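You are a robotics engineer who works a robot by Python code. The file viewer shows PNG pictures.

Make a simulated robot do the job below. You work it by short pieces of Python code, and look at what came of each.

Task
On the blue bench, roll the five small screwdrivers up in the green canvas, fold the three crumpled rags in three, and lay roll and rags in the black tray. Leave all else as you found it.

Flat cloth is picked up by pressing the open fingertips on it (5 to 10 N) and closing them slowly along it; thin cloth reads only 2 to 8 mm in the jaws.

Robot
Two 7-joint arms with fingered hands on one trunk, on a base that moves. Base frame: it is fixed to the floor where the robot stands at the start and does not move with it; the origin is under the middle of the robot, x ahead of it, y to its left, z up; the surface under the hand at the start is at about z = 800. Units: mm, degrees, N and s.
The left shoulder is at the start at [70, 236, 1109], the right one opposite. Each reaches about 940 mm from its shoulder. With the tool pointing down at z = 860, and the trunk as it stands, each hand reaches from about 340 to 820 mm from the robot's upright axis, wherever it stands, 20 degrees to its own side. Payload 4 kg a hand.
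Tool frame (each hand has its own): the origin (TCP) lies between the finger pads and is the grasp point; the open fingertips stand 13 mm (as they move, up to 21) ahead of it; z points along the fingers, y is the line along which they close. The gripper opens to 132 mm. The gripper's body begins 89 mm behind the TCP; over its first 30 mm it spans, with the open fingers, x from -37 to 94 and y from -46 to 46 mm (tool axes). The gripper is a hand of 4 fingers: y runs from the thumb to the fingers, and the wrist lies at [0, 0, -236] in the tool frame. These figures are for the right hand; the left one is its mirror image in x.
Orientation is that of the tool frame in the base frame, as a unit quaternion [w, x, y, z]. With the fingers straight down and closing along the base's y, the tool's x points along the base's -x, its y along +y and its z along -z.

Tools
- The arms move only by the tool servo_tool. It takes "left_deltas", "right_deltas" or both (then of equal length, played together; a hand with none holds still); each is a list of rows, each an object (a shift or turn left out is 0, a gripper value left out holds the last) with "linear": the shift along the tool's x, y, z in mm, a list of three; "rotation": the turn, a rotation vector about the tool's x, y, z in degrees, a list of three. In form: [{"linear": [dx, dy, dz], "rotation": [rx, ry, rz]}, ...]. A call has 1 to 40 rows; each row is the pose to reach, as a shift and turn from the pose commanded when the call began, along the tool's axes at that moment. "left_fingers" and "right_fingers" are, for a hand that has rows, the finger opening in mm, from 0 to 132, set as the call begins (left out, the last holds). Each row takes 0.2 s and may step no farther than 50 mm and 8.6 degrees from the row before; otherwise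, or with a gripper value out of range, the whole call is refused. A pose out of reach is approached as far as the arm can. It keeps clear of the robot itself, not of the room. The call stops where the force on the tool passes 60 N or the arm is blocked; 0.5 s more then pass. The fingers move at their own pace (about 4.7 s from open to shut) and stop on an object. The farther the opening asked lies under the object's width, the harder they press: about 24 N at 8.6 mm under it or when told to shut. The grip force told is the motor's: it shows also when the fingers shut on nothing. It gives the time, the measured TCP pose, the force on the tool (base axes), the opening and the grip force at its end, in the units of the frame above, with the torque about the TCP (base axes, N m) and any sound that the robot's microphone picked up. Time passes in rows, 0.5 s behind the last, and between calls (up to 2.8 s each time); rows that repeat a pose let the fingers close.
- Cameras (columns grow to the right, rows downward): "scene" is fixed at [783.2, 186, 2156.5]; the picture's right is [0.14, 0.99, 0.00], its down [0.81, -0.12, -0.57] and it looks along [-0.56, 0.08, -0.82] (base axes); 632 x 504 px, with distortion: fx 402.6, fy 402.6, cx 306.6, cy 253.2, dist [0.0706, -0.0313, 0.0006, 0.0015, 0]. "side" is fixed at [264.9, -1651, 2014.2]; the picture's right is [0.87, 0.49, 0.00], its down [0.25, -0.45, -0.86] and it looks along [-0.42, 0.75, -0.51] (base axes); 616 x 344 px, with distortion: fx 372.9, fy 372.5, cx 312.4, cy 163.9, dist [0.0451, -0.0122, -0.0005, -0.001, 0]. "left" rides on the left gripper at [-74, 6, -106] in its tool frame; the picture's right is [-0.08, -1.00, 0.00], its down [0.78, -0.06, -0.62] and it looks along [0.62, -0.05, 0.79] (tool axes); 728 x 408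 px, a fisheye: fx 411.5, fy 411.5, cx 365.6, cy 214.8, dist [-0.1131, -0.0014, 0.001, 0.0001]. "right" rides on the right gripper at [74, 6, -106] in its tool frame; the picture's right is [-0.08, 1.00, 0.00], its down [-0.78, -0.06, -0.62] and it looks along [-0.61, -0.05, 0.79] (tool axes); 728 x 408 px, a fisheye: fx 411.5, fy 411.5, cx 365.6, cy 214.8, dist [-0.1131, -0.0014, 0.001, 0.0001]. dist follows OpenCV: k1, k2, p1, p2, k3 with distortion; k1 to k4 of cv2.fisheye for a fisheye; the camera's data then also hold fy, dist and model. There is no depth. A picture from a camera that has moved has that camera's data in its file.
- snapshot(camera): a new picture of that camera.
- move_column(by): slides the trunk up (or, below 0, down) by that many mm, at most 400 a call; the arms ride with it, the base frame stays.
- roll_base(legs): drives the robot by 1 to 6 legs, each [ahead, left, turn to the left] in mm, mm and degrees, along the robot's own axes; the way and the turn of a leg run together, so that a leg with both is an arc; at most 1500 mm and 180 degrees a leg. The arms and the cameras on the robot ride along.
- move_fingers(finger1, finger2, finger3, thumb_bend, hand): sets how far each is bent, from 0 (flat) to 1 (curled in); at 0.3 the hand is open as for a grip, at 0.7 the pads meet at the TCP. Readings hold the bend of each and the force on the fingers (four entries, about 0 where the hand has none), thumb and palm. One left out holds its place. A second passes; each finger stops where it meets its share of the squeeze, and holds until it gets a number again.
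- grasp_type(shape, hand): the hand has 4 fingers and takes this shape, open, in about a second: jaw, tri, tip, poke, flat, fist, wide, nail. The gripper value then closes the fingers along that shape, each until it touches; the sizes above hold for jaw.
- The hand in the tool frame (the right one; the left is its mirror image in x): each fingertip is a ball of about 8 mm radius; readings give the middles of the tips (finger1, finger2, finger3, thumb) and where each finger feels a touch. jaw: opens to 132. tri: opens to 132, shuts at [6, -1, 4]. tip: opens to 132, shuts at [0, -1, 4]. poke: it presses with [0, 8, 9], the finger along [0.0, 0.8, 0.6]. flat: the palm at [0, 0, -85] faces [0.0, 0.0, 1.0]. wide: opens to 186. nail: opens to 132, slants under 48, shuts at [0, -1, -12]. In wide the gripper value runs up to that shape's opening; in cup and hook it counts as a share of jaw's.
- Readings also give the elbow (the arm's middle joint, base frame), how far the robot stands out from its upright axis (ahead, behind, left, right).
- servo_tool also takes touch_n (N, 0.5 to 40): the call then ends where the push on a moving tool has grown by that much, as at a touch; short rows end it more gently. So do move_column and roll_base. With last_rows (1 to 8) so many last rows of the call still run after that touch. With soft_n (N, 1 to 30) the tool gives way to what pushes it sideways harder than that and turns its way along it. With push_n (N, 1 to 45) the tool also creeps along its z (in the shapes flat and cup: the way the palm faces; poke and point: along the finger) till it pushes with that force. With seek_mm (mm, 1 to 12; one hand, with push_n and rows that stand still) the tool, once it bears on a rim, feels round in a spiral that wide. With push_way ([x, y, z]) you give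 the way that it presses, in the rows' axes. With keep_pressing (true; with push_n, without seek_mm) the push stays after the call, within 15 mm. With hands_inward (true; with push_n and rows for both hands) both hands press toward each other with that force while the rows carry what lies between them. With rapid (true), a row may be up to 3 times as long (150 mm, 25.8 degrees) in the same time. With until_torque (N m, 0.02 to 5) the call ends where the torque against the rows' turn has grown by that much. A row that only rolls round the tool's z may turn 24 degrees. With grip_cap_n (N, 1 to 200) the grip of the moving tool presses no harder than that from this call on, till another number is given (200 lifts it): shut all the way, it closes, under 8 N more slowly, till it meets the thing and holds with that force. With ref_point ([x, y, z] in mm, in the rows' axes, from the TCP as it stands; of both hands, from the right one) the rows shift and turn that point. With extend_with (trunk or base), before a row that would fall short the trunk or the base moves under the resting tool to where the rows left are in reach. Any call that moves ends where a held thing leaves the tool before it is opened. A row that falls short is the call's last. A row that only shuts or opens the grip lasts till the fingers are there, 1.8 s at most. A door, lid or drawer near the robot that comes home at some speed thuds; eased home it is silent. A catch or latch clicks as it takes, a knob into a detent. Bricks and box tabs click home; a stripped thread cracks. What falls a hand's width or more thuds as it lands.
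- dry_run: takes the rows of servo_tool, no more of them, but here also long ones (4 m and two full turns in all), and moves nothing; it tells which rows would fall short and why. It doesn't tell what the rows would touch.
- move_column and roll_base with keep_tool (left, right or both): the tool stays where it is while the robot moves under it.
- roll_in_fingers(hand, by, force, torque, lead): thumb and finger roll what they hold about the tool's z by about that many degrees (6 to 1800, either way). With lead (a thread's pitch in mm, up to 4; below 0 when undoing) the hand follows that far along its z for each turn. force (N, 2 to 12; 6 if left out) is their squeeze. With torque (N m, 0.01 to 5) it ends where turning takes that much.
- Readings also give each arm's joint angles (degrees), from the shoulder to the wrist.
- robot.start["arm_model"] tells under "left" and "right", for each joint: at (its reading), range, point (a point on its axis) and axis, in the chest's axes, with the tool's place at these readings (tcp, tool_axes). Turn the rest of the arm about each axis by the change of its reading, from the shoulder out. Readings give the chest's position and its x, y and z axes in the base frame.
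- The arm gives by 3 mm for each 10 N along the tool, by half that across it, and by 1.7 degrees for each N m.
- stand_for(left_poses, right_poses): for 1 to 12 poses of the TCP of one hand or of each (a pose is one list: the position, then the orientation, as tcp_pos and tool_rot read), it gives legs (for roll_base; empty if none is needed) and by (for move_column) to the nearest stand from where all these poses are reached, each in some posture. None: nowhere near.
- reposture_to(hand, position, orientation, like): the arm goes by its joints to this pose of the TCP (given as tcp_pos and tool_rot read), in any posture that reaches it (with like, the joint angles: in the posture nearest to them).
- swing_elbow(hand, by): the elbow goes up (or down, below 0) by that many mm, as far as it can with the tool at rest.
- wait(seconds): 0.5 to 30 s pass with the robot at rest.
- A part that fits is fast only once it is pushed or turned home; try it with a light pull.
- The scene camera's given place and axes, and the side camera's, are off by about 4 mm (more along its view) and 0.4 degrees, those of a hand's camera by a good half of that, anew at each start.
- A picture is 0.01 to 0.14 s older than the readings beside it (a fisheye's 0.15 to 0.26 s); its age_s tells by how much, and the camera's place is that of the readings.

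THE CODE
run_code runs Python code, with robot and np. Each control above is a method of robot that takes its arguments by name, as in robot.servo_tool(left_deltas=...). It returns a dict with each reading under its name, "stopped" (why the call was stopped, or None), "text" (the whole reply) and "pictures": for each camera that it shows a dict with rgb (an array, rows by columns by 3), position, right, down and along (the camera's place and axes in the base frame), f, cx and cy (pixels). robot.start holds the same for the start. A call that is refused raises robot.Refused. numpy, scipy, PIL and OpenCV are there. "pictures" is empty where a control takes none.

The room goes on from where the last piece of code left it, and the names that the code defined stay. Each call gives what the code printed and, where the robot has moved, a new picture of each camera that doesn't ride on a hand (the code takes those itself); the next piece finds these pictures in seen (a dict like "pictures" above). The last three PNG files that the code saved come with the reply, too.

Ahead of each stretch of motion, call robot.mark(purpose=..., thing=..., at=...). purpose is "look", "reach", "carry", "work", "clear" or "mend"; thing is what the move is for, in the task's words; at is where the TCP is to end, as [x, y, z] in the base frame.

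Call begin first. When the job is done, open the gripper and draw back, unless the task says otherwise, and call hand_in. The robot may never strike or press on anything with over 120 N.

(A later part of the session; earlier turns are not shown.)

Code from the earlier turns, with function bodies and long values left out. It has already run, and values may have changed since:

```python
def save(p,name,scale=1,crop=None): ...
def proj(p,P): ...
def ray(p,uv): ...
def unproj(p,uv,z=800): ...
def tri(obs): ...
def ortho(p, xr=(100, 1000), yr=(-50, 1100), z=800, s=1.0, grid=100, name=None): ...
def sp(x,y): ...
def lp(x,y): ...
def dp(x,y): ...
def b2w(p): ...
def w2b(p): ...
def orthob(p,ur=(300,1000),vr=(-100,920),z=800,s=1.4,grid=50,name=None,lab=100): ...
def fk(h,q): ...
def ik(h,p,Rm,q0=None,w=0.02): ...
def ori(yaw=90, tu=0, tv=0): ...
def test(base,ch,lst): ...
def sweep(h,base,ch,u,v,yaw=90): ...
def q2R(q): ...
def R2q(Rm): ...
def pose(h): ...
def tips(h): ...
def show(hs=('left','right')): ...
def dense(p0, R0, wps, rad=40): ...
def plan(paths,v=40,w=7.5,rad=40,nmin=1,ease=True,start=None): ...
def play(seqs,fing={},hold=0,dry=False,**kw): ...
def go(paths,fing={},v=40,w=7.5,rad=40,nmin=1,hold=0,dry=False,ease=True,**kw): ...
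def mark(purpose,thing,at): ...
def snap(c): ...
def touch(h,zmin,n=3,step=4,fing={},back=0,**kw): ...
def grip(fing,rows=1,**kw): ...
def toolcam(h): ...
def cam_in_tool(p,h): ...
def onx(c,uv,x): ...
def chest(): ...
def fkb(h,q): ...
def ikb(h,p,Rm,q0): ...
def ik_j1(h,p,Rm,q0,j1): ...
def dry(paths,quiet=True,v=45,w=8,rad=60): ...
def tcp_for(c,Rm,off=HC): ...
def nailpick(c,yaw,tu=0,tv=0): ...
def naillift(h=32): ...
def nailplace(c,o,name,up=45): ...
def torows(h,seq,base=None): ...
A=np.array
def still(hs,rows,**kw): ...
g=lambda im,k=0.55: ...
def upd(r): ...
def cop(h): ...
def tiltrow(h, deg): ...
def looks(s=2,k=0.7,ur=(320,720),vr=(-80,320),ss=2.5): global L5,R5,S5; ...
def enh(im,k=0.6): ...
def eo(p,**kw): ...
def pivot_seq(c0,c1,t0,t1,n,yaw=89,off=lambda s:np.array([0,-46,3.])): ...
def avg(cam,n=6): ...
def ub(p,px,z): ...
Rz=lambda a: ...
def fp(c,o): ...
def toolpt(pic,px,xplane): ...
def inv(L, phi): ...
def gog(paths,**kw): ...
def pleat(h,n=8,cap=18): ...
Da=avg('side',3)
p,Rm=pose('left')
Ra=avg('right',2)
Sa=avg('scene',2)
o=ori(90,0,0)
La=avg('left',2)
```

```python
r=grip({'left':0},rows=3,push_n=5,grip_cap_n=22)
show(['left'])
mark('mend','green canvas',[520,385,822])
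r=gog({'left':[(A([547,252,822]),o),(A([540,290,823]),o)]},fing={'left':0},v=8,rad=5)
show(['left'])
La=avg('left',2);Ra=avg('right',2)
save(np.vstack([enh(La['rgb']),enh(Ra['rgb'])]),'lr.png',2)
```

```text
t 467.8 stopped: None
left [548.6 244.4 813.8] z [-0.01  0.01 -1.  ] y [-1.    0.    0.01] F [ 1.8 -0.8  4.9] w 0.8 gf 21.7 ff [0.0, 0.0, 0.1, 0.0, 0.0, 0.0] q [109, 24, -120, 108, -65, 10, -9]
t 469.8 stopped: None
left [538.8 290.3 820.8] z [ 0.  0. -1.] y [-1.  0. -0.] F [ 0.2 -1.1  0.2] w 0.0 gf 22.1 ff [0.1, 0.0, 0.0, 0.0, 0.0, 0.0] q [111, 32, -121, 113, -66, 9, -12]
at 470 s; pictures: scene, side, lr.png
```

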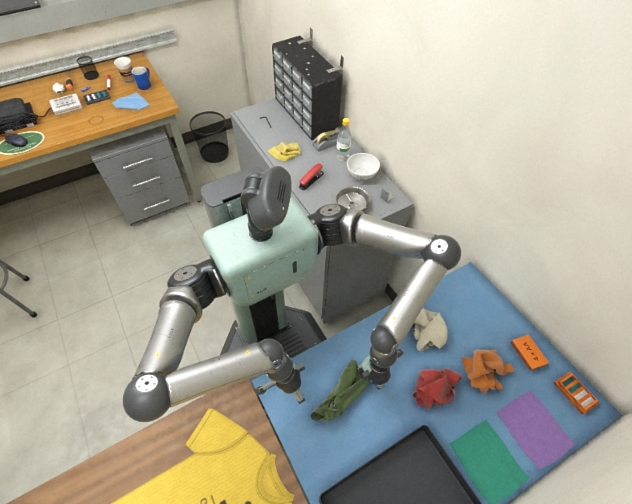

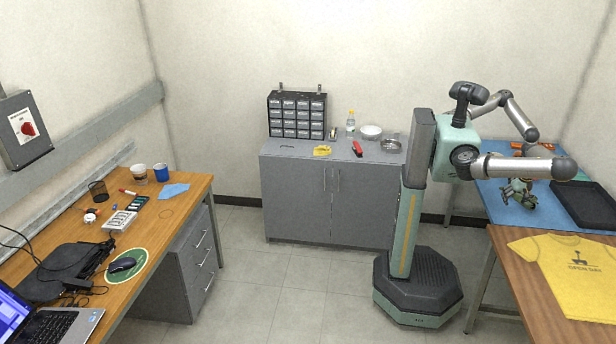

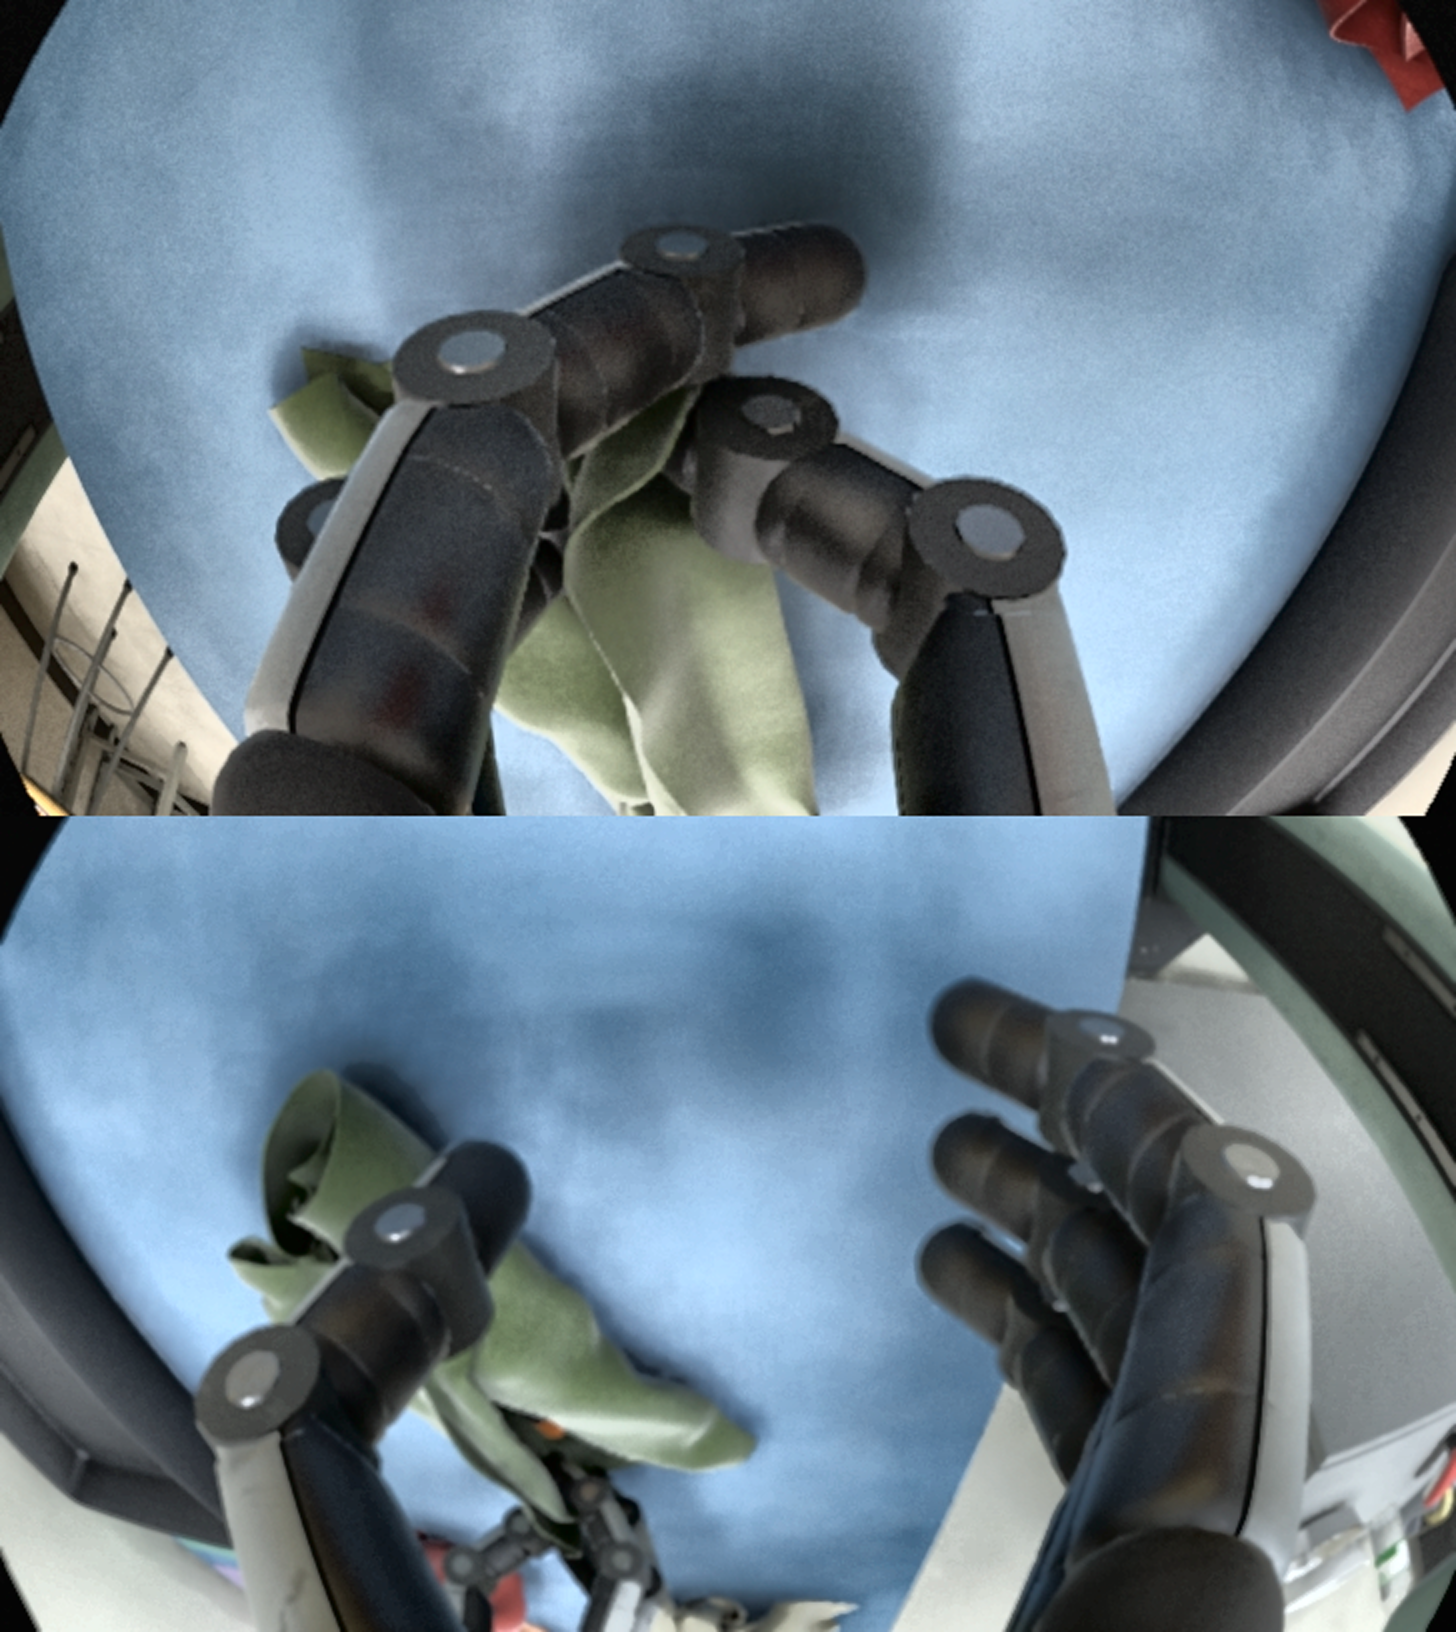

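```python
r=gog({'left':[(A([505,420,823]),o)],'right':[(A([515,175,885]),ori(90,0,10))]},fing={'left':0,'right':70},v=12)
show(['left','right'])
La=avg('left',1)
La=avg('left',2);Ra=avg('right',3);Sa=avg('scene',3);Da=avg('side',3)
save(np.vstack([enh(La['rgb']),enh(Ra['rgb'])]),'lr.png',2)
save(eo(Sa,ur=(380,640),vr=(120,480),z=810,s=3,grid=20),'a.png')
save(enh(Da['rgb'][155:215,490:560]),'d.png',14)
```

```text
t 473.7 stopped: None
left [504.8 420.2 822.1] z [-0.  0. -1.] y [-1.  0.  0.] F [ 0.2 -0.3  0.5] w 0.0 gf 21.8 ff [0.0, 0.1, 0.0, 0.0, 0.0, 0.0] q [117, 53, -128, 121, -68, 6, -27]
right [514.7 176.  885.4] z [-0.    0.18 -0.98] y [-1. -0.  0.] F [ 0.1 -0.1  0.2] w 69.5 gf 0.0 ff [0.0, 0.1, 0.1, 0.0, 0.0, 0.0] q [111, 13, -107, 107, -62, 15, 6]
at 474 s; pictures: scene, side, lr.png, a.png, d.png
```

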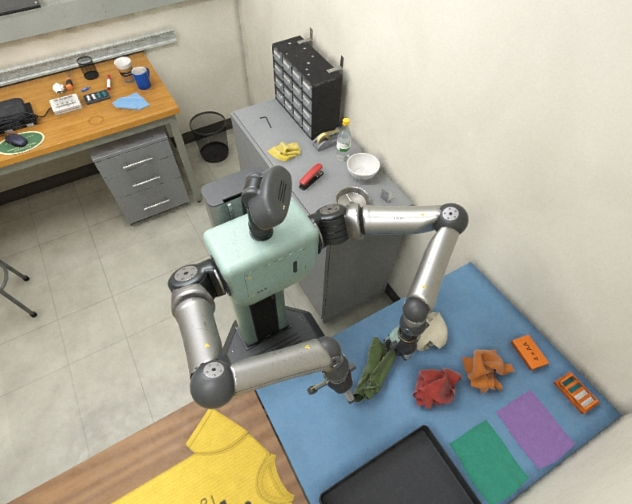

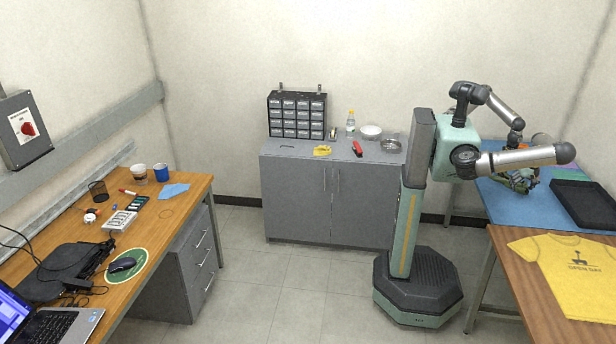

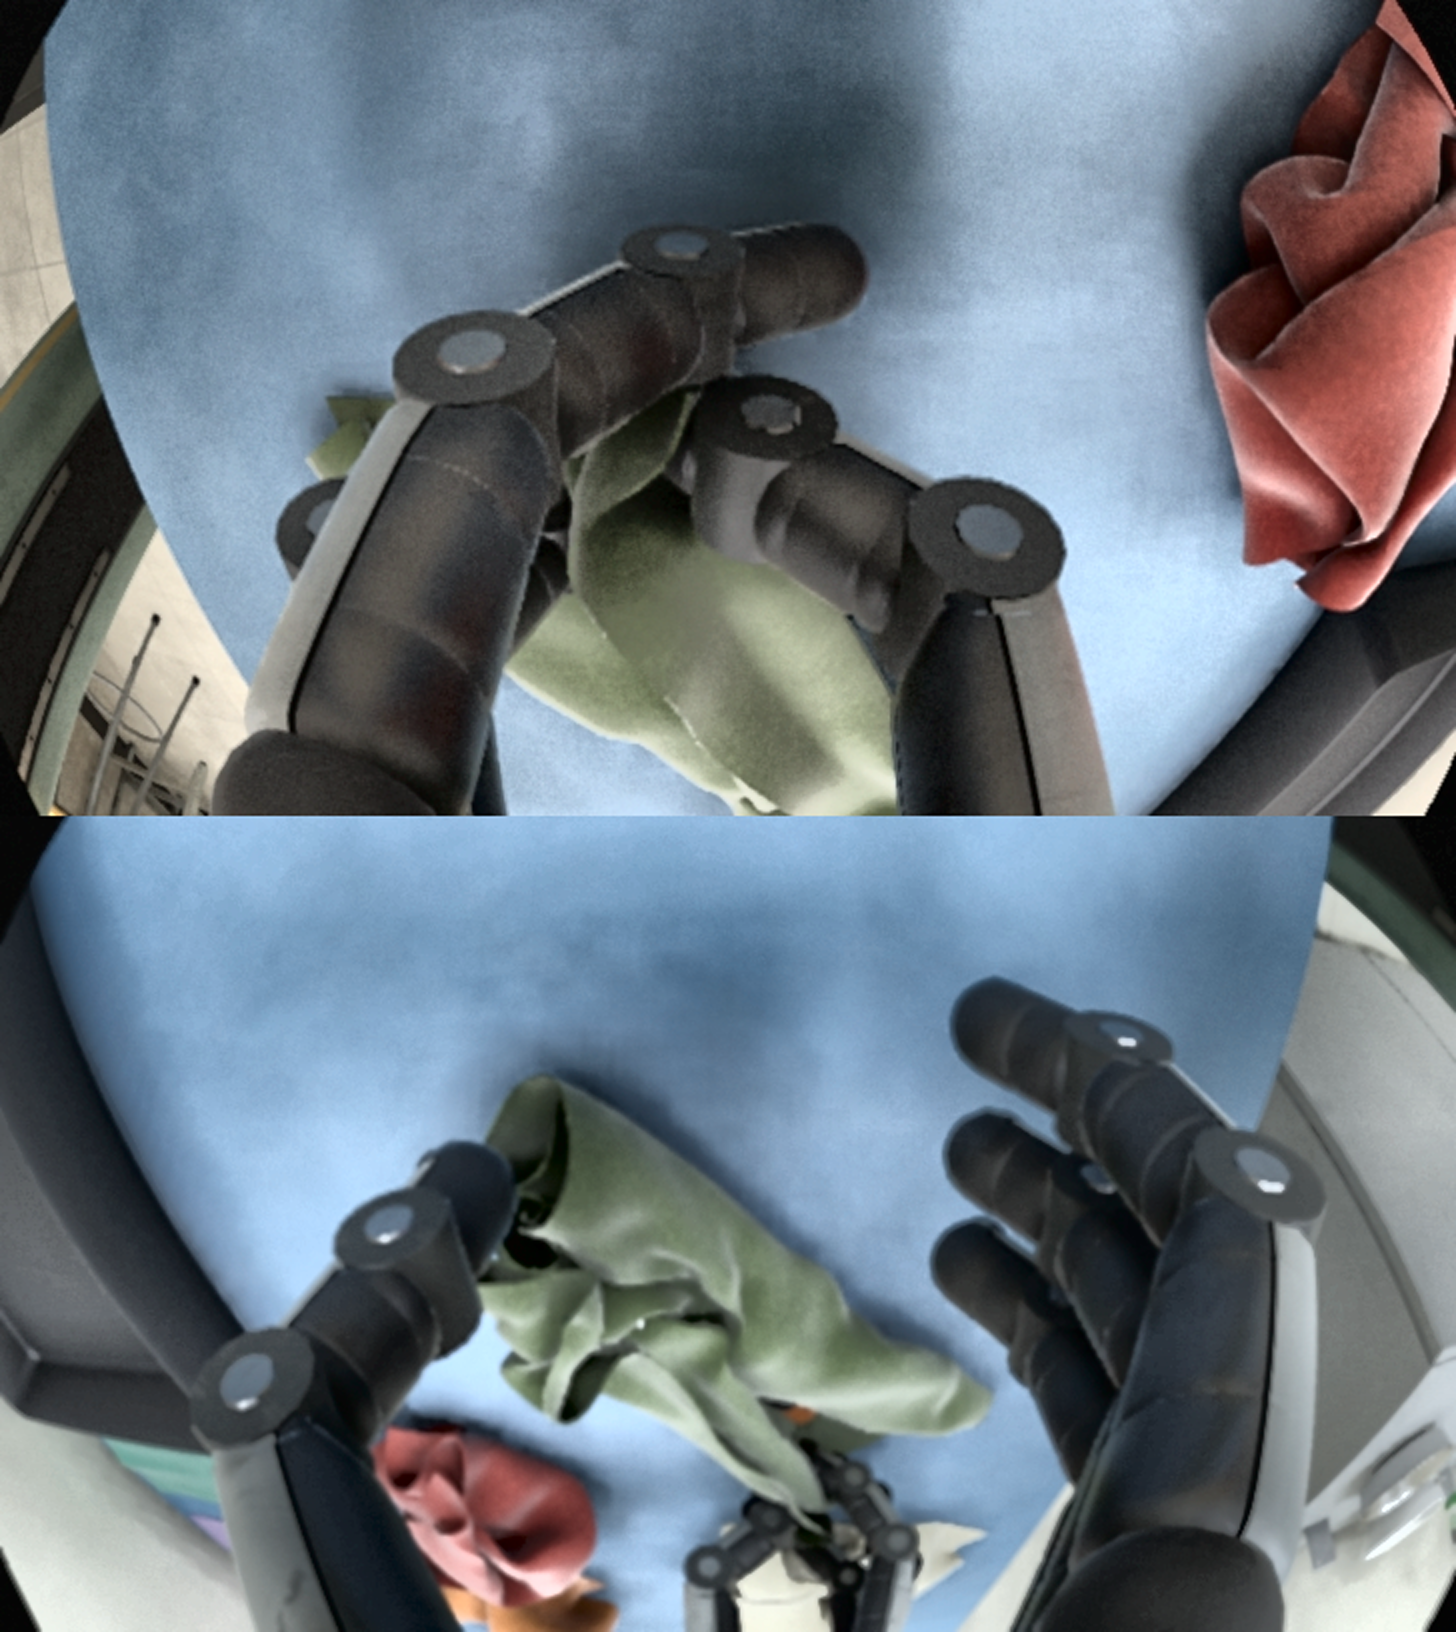

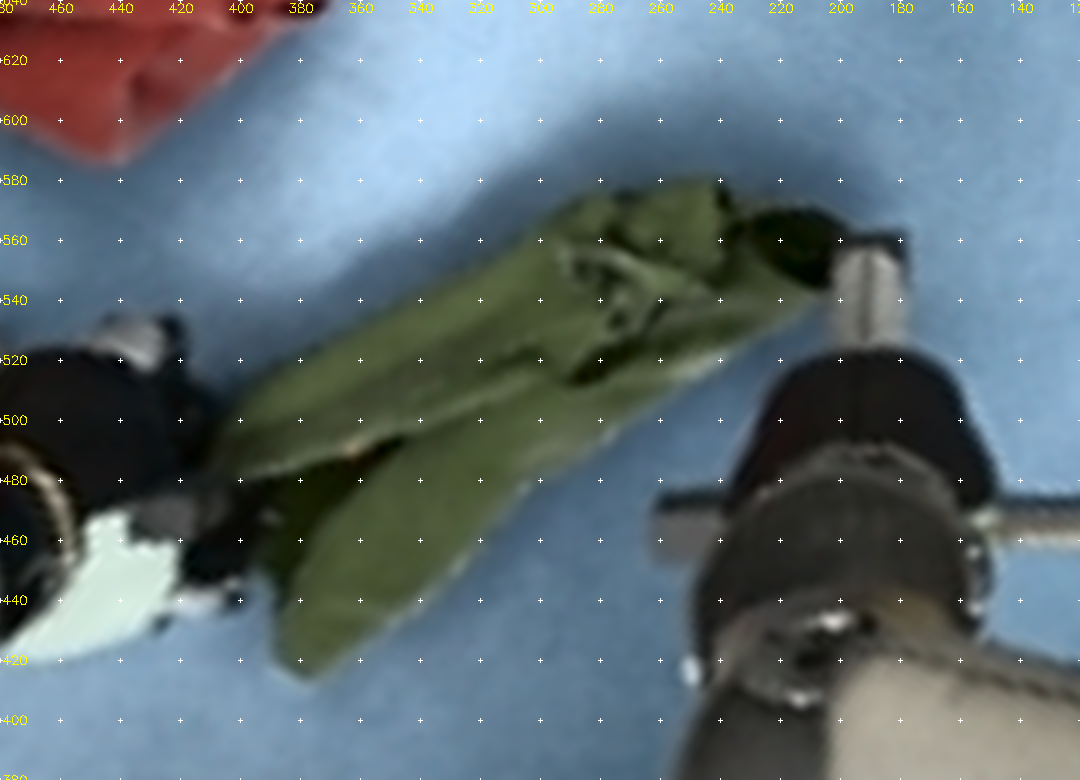

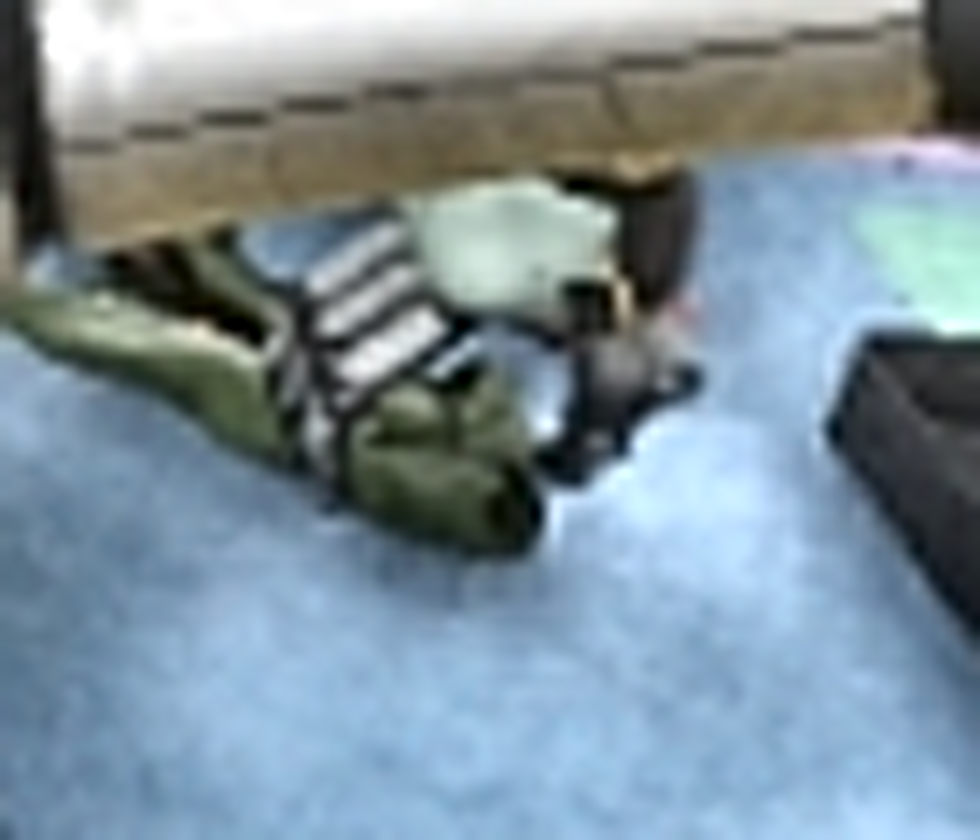

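```python
for z in (810,825,840): print(z,[np.round(ub(Ra,p,z)[:2]) for p in [(270,131),(283,165),(245,160),(268,205),(255,185)]])
r=grip({'left':36},rows=1)
r=robot.grasp_type(shape='tip',hand='right'); upd(r)
mark('mend','green canvas',[553,210,828])
pl=[(A([503,425,850]),ori(90,0,-5)),(A([470,470,885]),ori(100,0,-25))]
pr=[(A([552,208,872]),ori(114,0,5))]
r=gog({'left':pl,'right':pr},fing={'left':100,'right':62},v=14,rad=20,nmin=8)
show(['left','right'])
La=avg('left',2);Ra=avg('right',3);Sa=avg('scene',3)
save(np.vstack([enh(La['rgb']),enh(Ra['rgb'])]),'lr.png',2)
print(tips('right'))
```

```text
810 [array([564., 202.]), array([562., 226.]), array([582., 220.]), array([578., 256.]), array([581., 239.])]
825 [array([559., 192.]), array([557., 213.]), array([576., 207.]), array([572., 241.]), array([575., 225.])]
840 [array([554., 181.]), array([552., 200.]), array([569., 195.]), array([565., 225.]), array([568., 211.])]
t 478.8 stopped: None
left [469.8 470.3 884.9] z [ 0.   -0.43 -0.9 ] y [-0.98 -0.16  0.08] F [ 0.8 -0.1 -0.3] w 100.3 gf 0.1 ff [0.0, 0.1, 0.0, 0.1, 0.0, 0.0] q [128, 82, -127, 118, -73, 25, -42]
right [552.4 208.  871.5] z [ 0.    0.09 -1.  ] y [-0.91 -0.4  -0.04] F [ 0.3 -0.2 -0.1] w 61.9 gf 0.1 ff [0.0, 0.0, 0.0, 0.0, 0.0, 0.0] q [113, 1, -114, 92, -60, 22, -20]
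[[470.27534416 146.50668208 875.92342578]
 [517.19473423 193.54899773 864.47609541]
 [448.84341841 186.16431108 882.248378  ]
 [590.23413537 223.87531179 869.42084582]]
at 479 s; pictures: scene, side, lr.png
```

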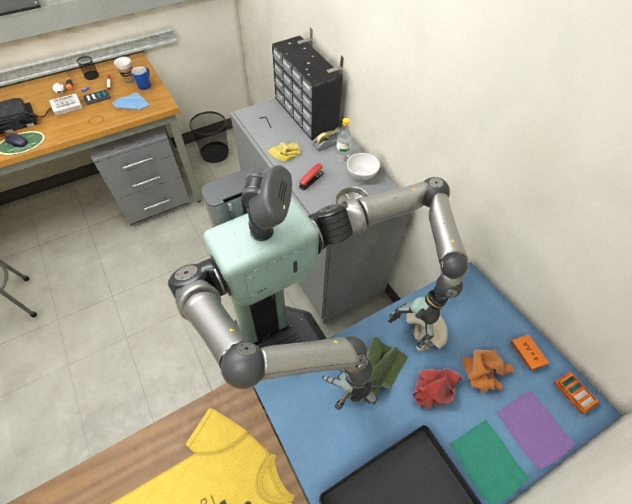

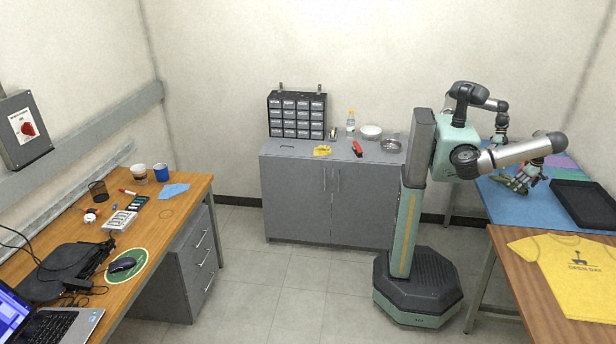

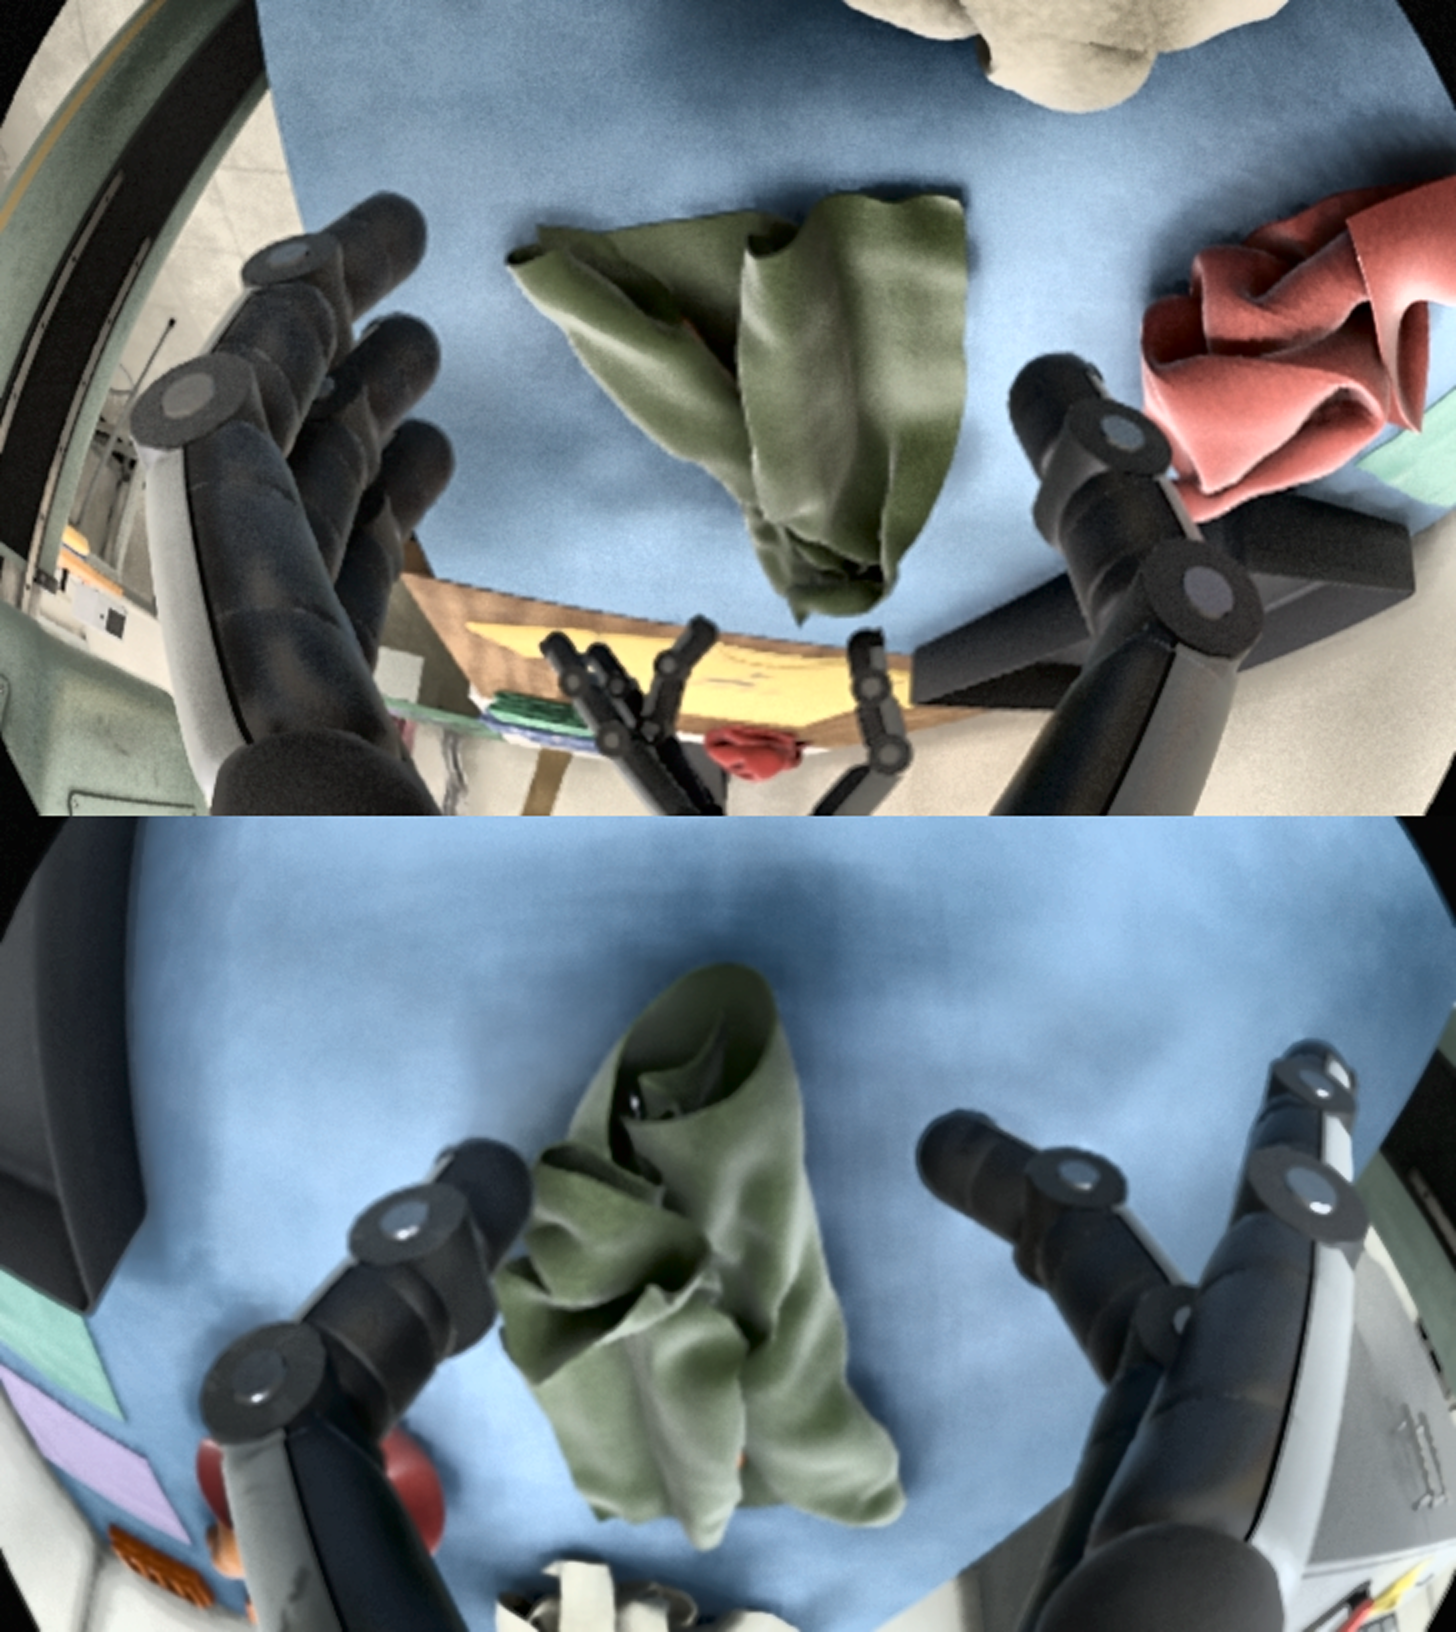

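```python
for z in (806,815,825,835,845): print(z,[np.round(ub(Ra,p,z)[:2]) for p in [(365,74),(388,100),(370,140),(320,152),(305,130),(318,145)]])
```

```text
806 [array([558., 197.]), array([545., 206.]), array([545., 229.]), array([565., 244.]), array([576., 234.]), array([567., 240.])]
815 [array([559., 194.]), array([546., 202.]), array([547., 224.]), array([566., 238.]), array([576., 228.]), array([568., 234.])]
825 [array([560., 189.]), array([548., 197.]), array([548., 218.]), array([567., 231.]), array([576., 222.]), array([568., 227.])]
835 [array([562., 185.]), array([550., 192.]), array([550., 211.]), array([567., 224.]), array([576., 216.]), array([569., 221.])]
845 [array([563., 181.]), array([552., 188.]), array([552., 205.]), array([568., 217.]), array([576., 209.]), array([569., 214.])]
at 479 s; pictures: none, as the robot has not moved
```

```python
o=ori(114,0,5)
r=gog({'right':[(A([557,211,824]),o)]},fing={'right':54},v=9)
r=grip({'right':0},rows=3,grip_cap_n=24)
show(['right'])
Ra0=avg('right',1)
r=gog({'right':[(A([555,214,850]),o),(A([548,228,890]),o)]},fing={'right':0},v=7,rad=20)
show(['right'])
La=avg('left',1);La=avg('left',2);Ra=avg('right',2)
save(np.vstack([enh(La['rgb']),enh(Ra['rgb'])]),'lr.png',2)
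save(enh(Ra0['rgb']),'r0.png',1.5)
```

```text
t 484.6 stopped: None
right [557.  211.2 824. ] z [-0.    0.09 -1.  ] y [-0.91 -0.4  -0.03] F [ 0.2 -0.2  0.1] w 0.0 gf 23.6 ff [0.0, 0.1, 0.1, 0.1, 0.0, 0.0] q [108, -1, -117, 89, -58, 18, -22]
t 487.8 stopped: None
right [547.8 228.7 890.3] z [ 0.    0.08 -1.  ] y [-0.91 -0.4  -0.04] F [ 0.3 -0.4 -0.8] w 0.0 gf 23.8 ff [0.1, 0.0, 0.0, 0.0, 0.0, 0.1] q [115, -2, -112, 90, -61, 24, -19]
at 488 s; pictures: scene, side, lr.png, r0.png
```

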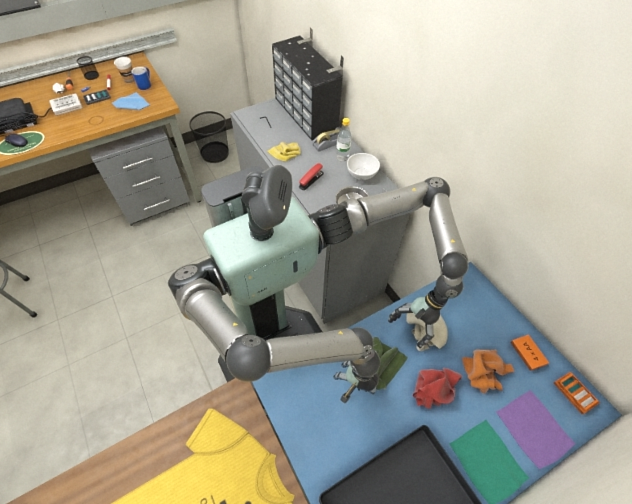

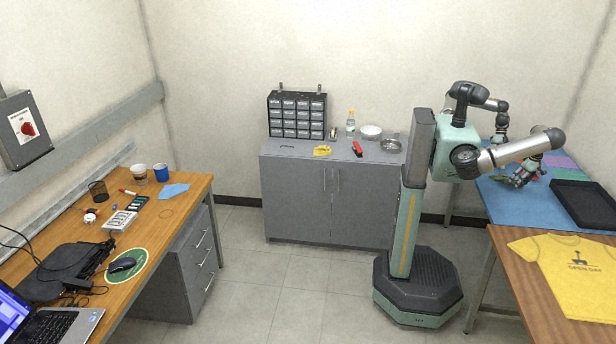

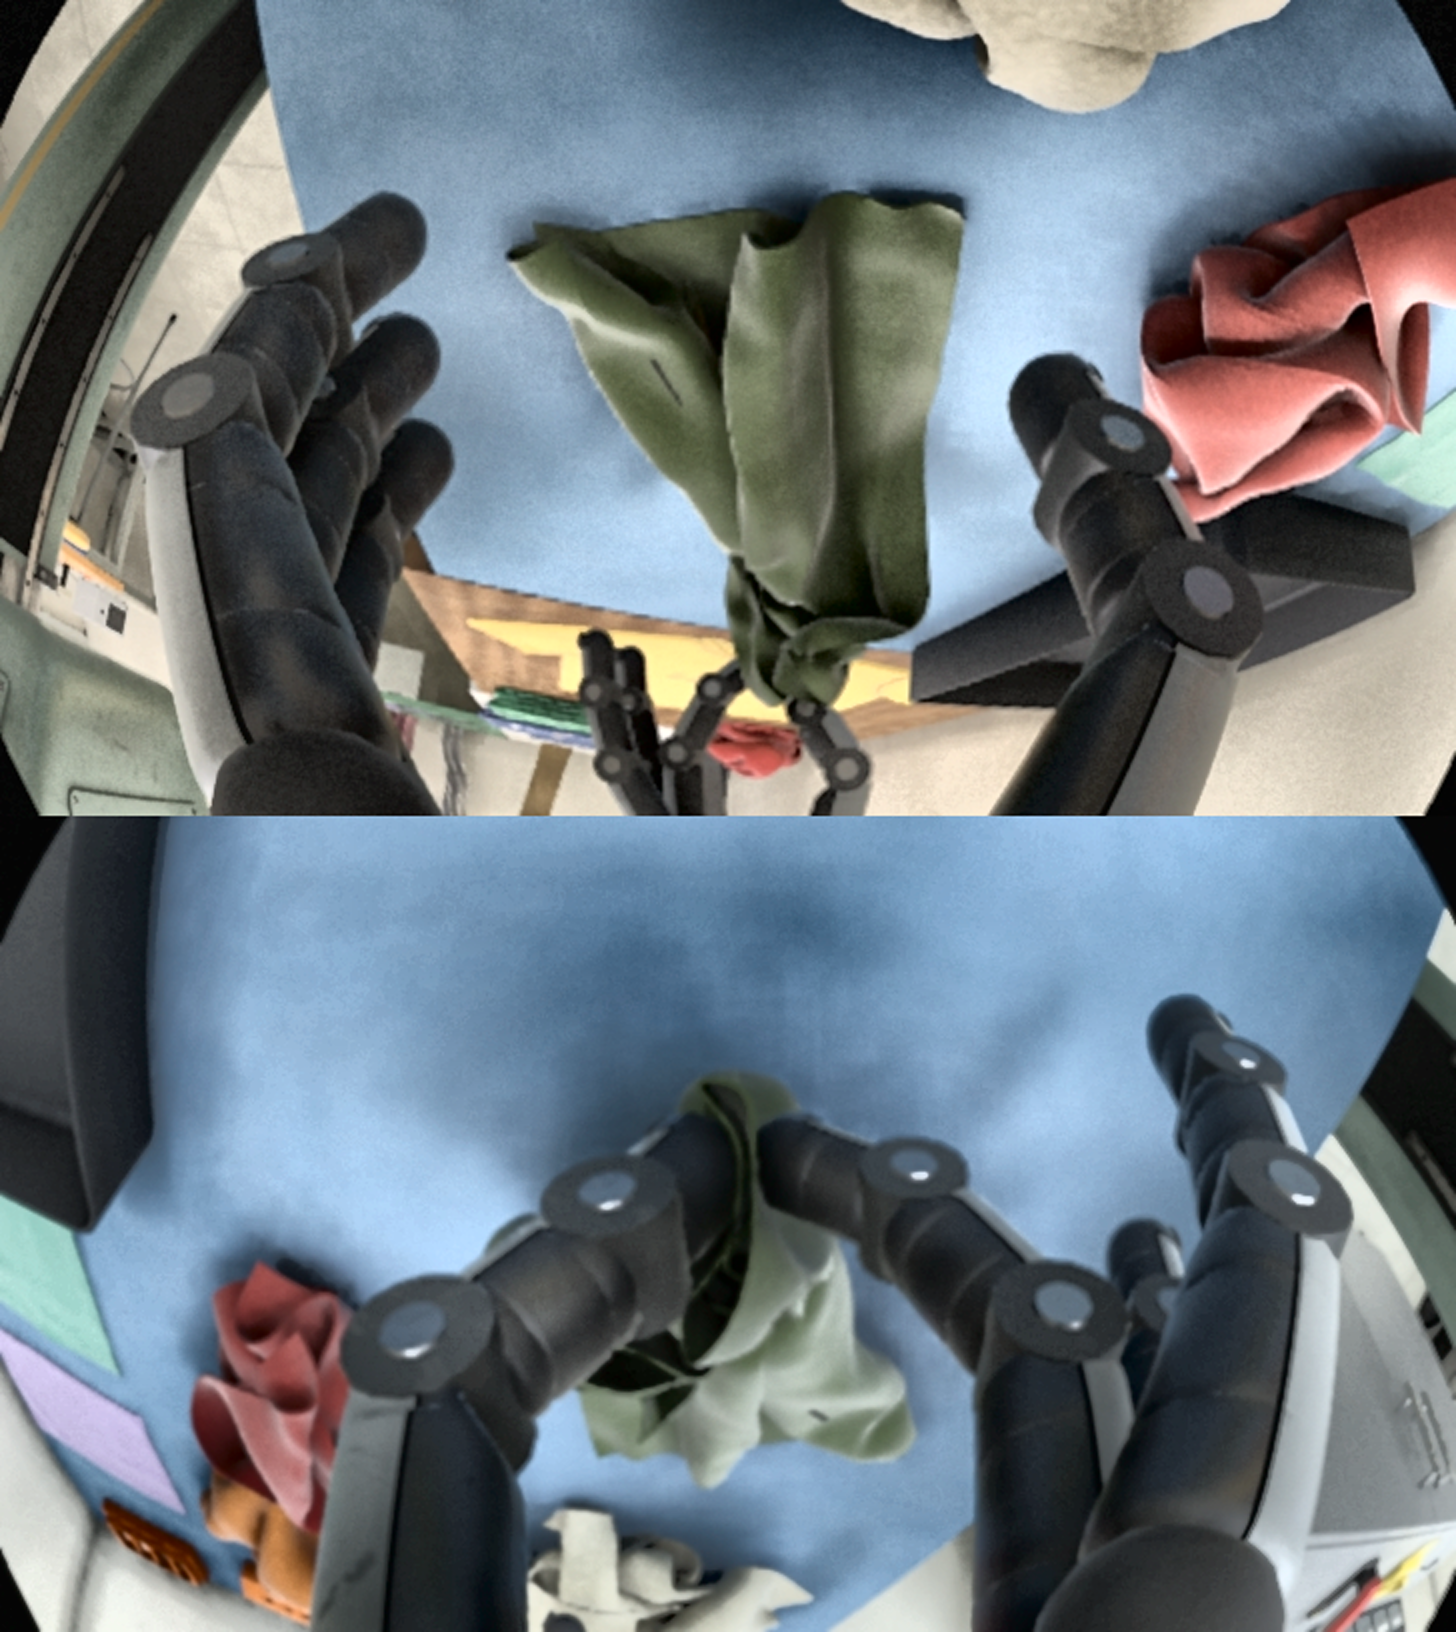

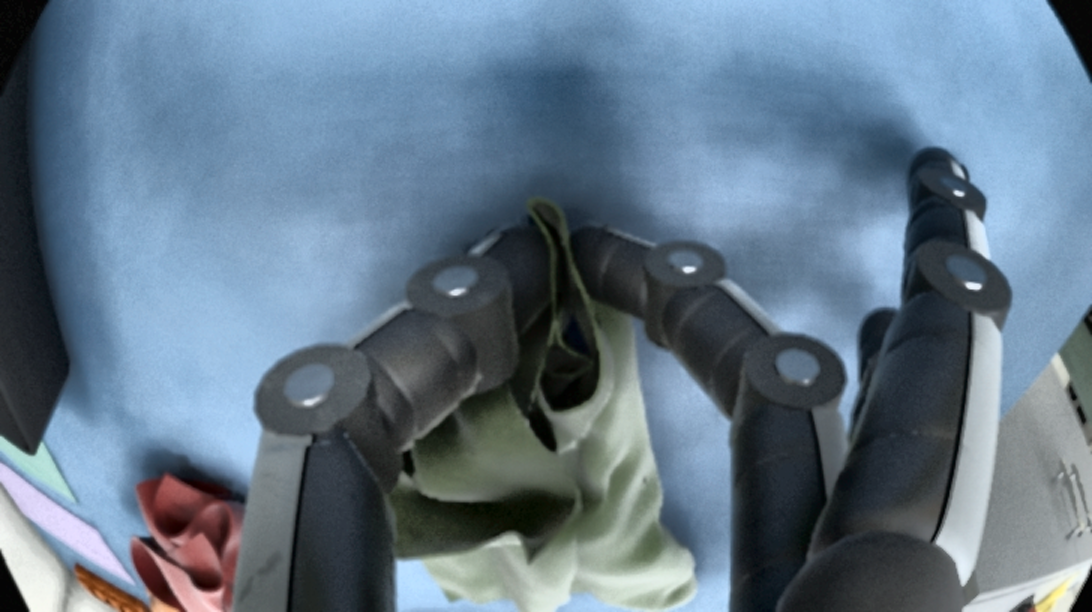

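```python
mark('mend','green canvas',[515,292,990])
r=gog({'right':[(A([532,255,950]),ori(114,0,10)),(A([515,292,990]),ori(114,0,15))]},fing={'right':0},v=7,rad=30)
show(['right'])
La=avg('left',1);La=avg('left',1);Sa=avg('scene',1);La=avg('left',2);Ra=avg('right',2);Da=avg('side',2)
save(np.vstack([enh(La['rgb']),enh(Ra['rgb'])]),'lr.png',2)
save(enh(Da['rgb'][135:205,480:560]),'d.png',12)
```

```text
t 492.6 stopped: None
right [515.4 290.6 989.9] z [-0.    0.26 -0.97] y [-0.91 -0.39 -0.1 ] F [ 0.2 -0.2 -1. ] w 0.0 gf 23.8 ff [0.0, 0.1, 0.1, 0.0, 0.1, 0.1] q [120, 0, -100, 92, -61, 28, -14]
at 493 s; pictures: scene, side, lr.png, d.png
```

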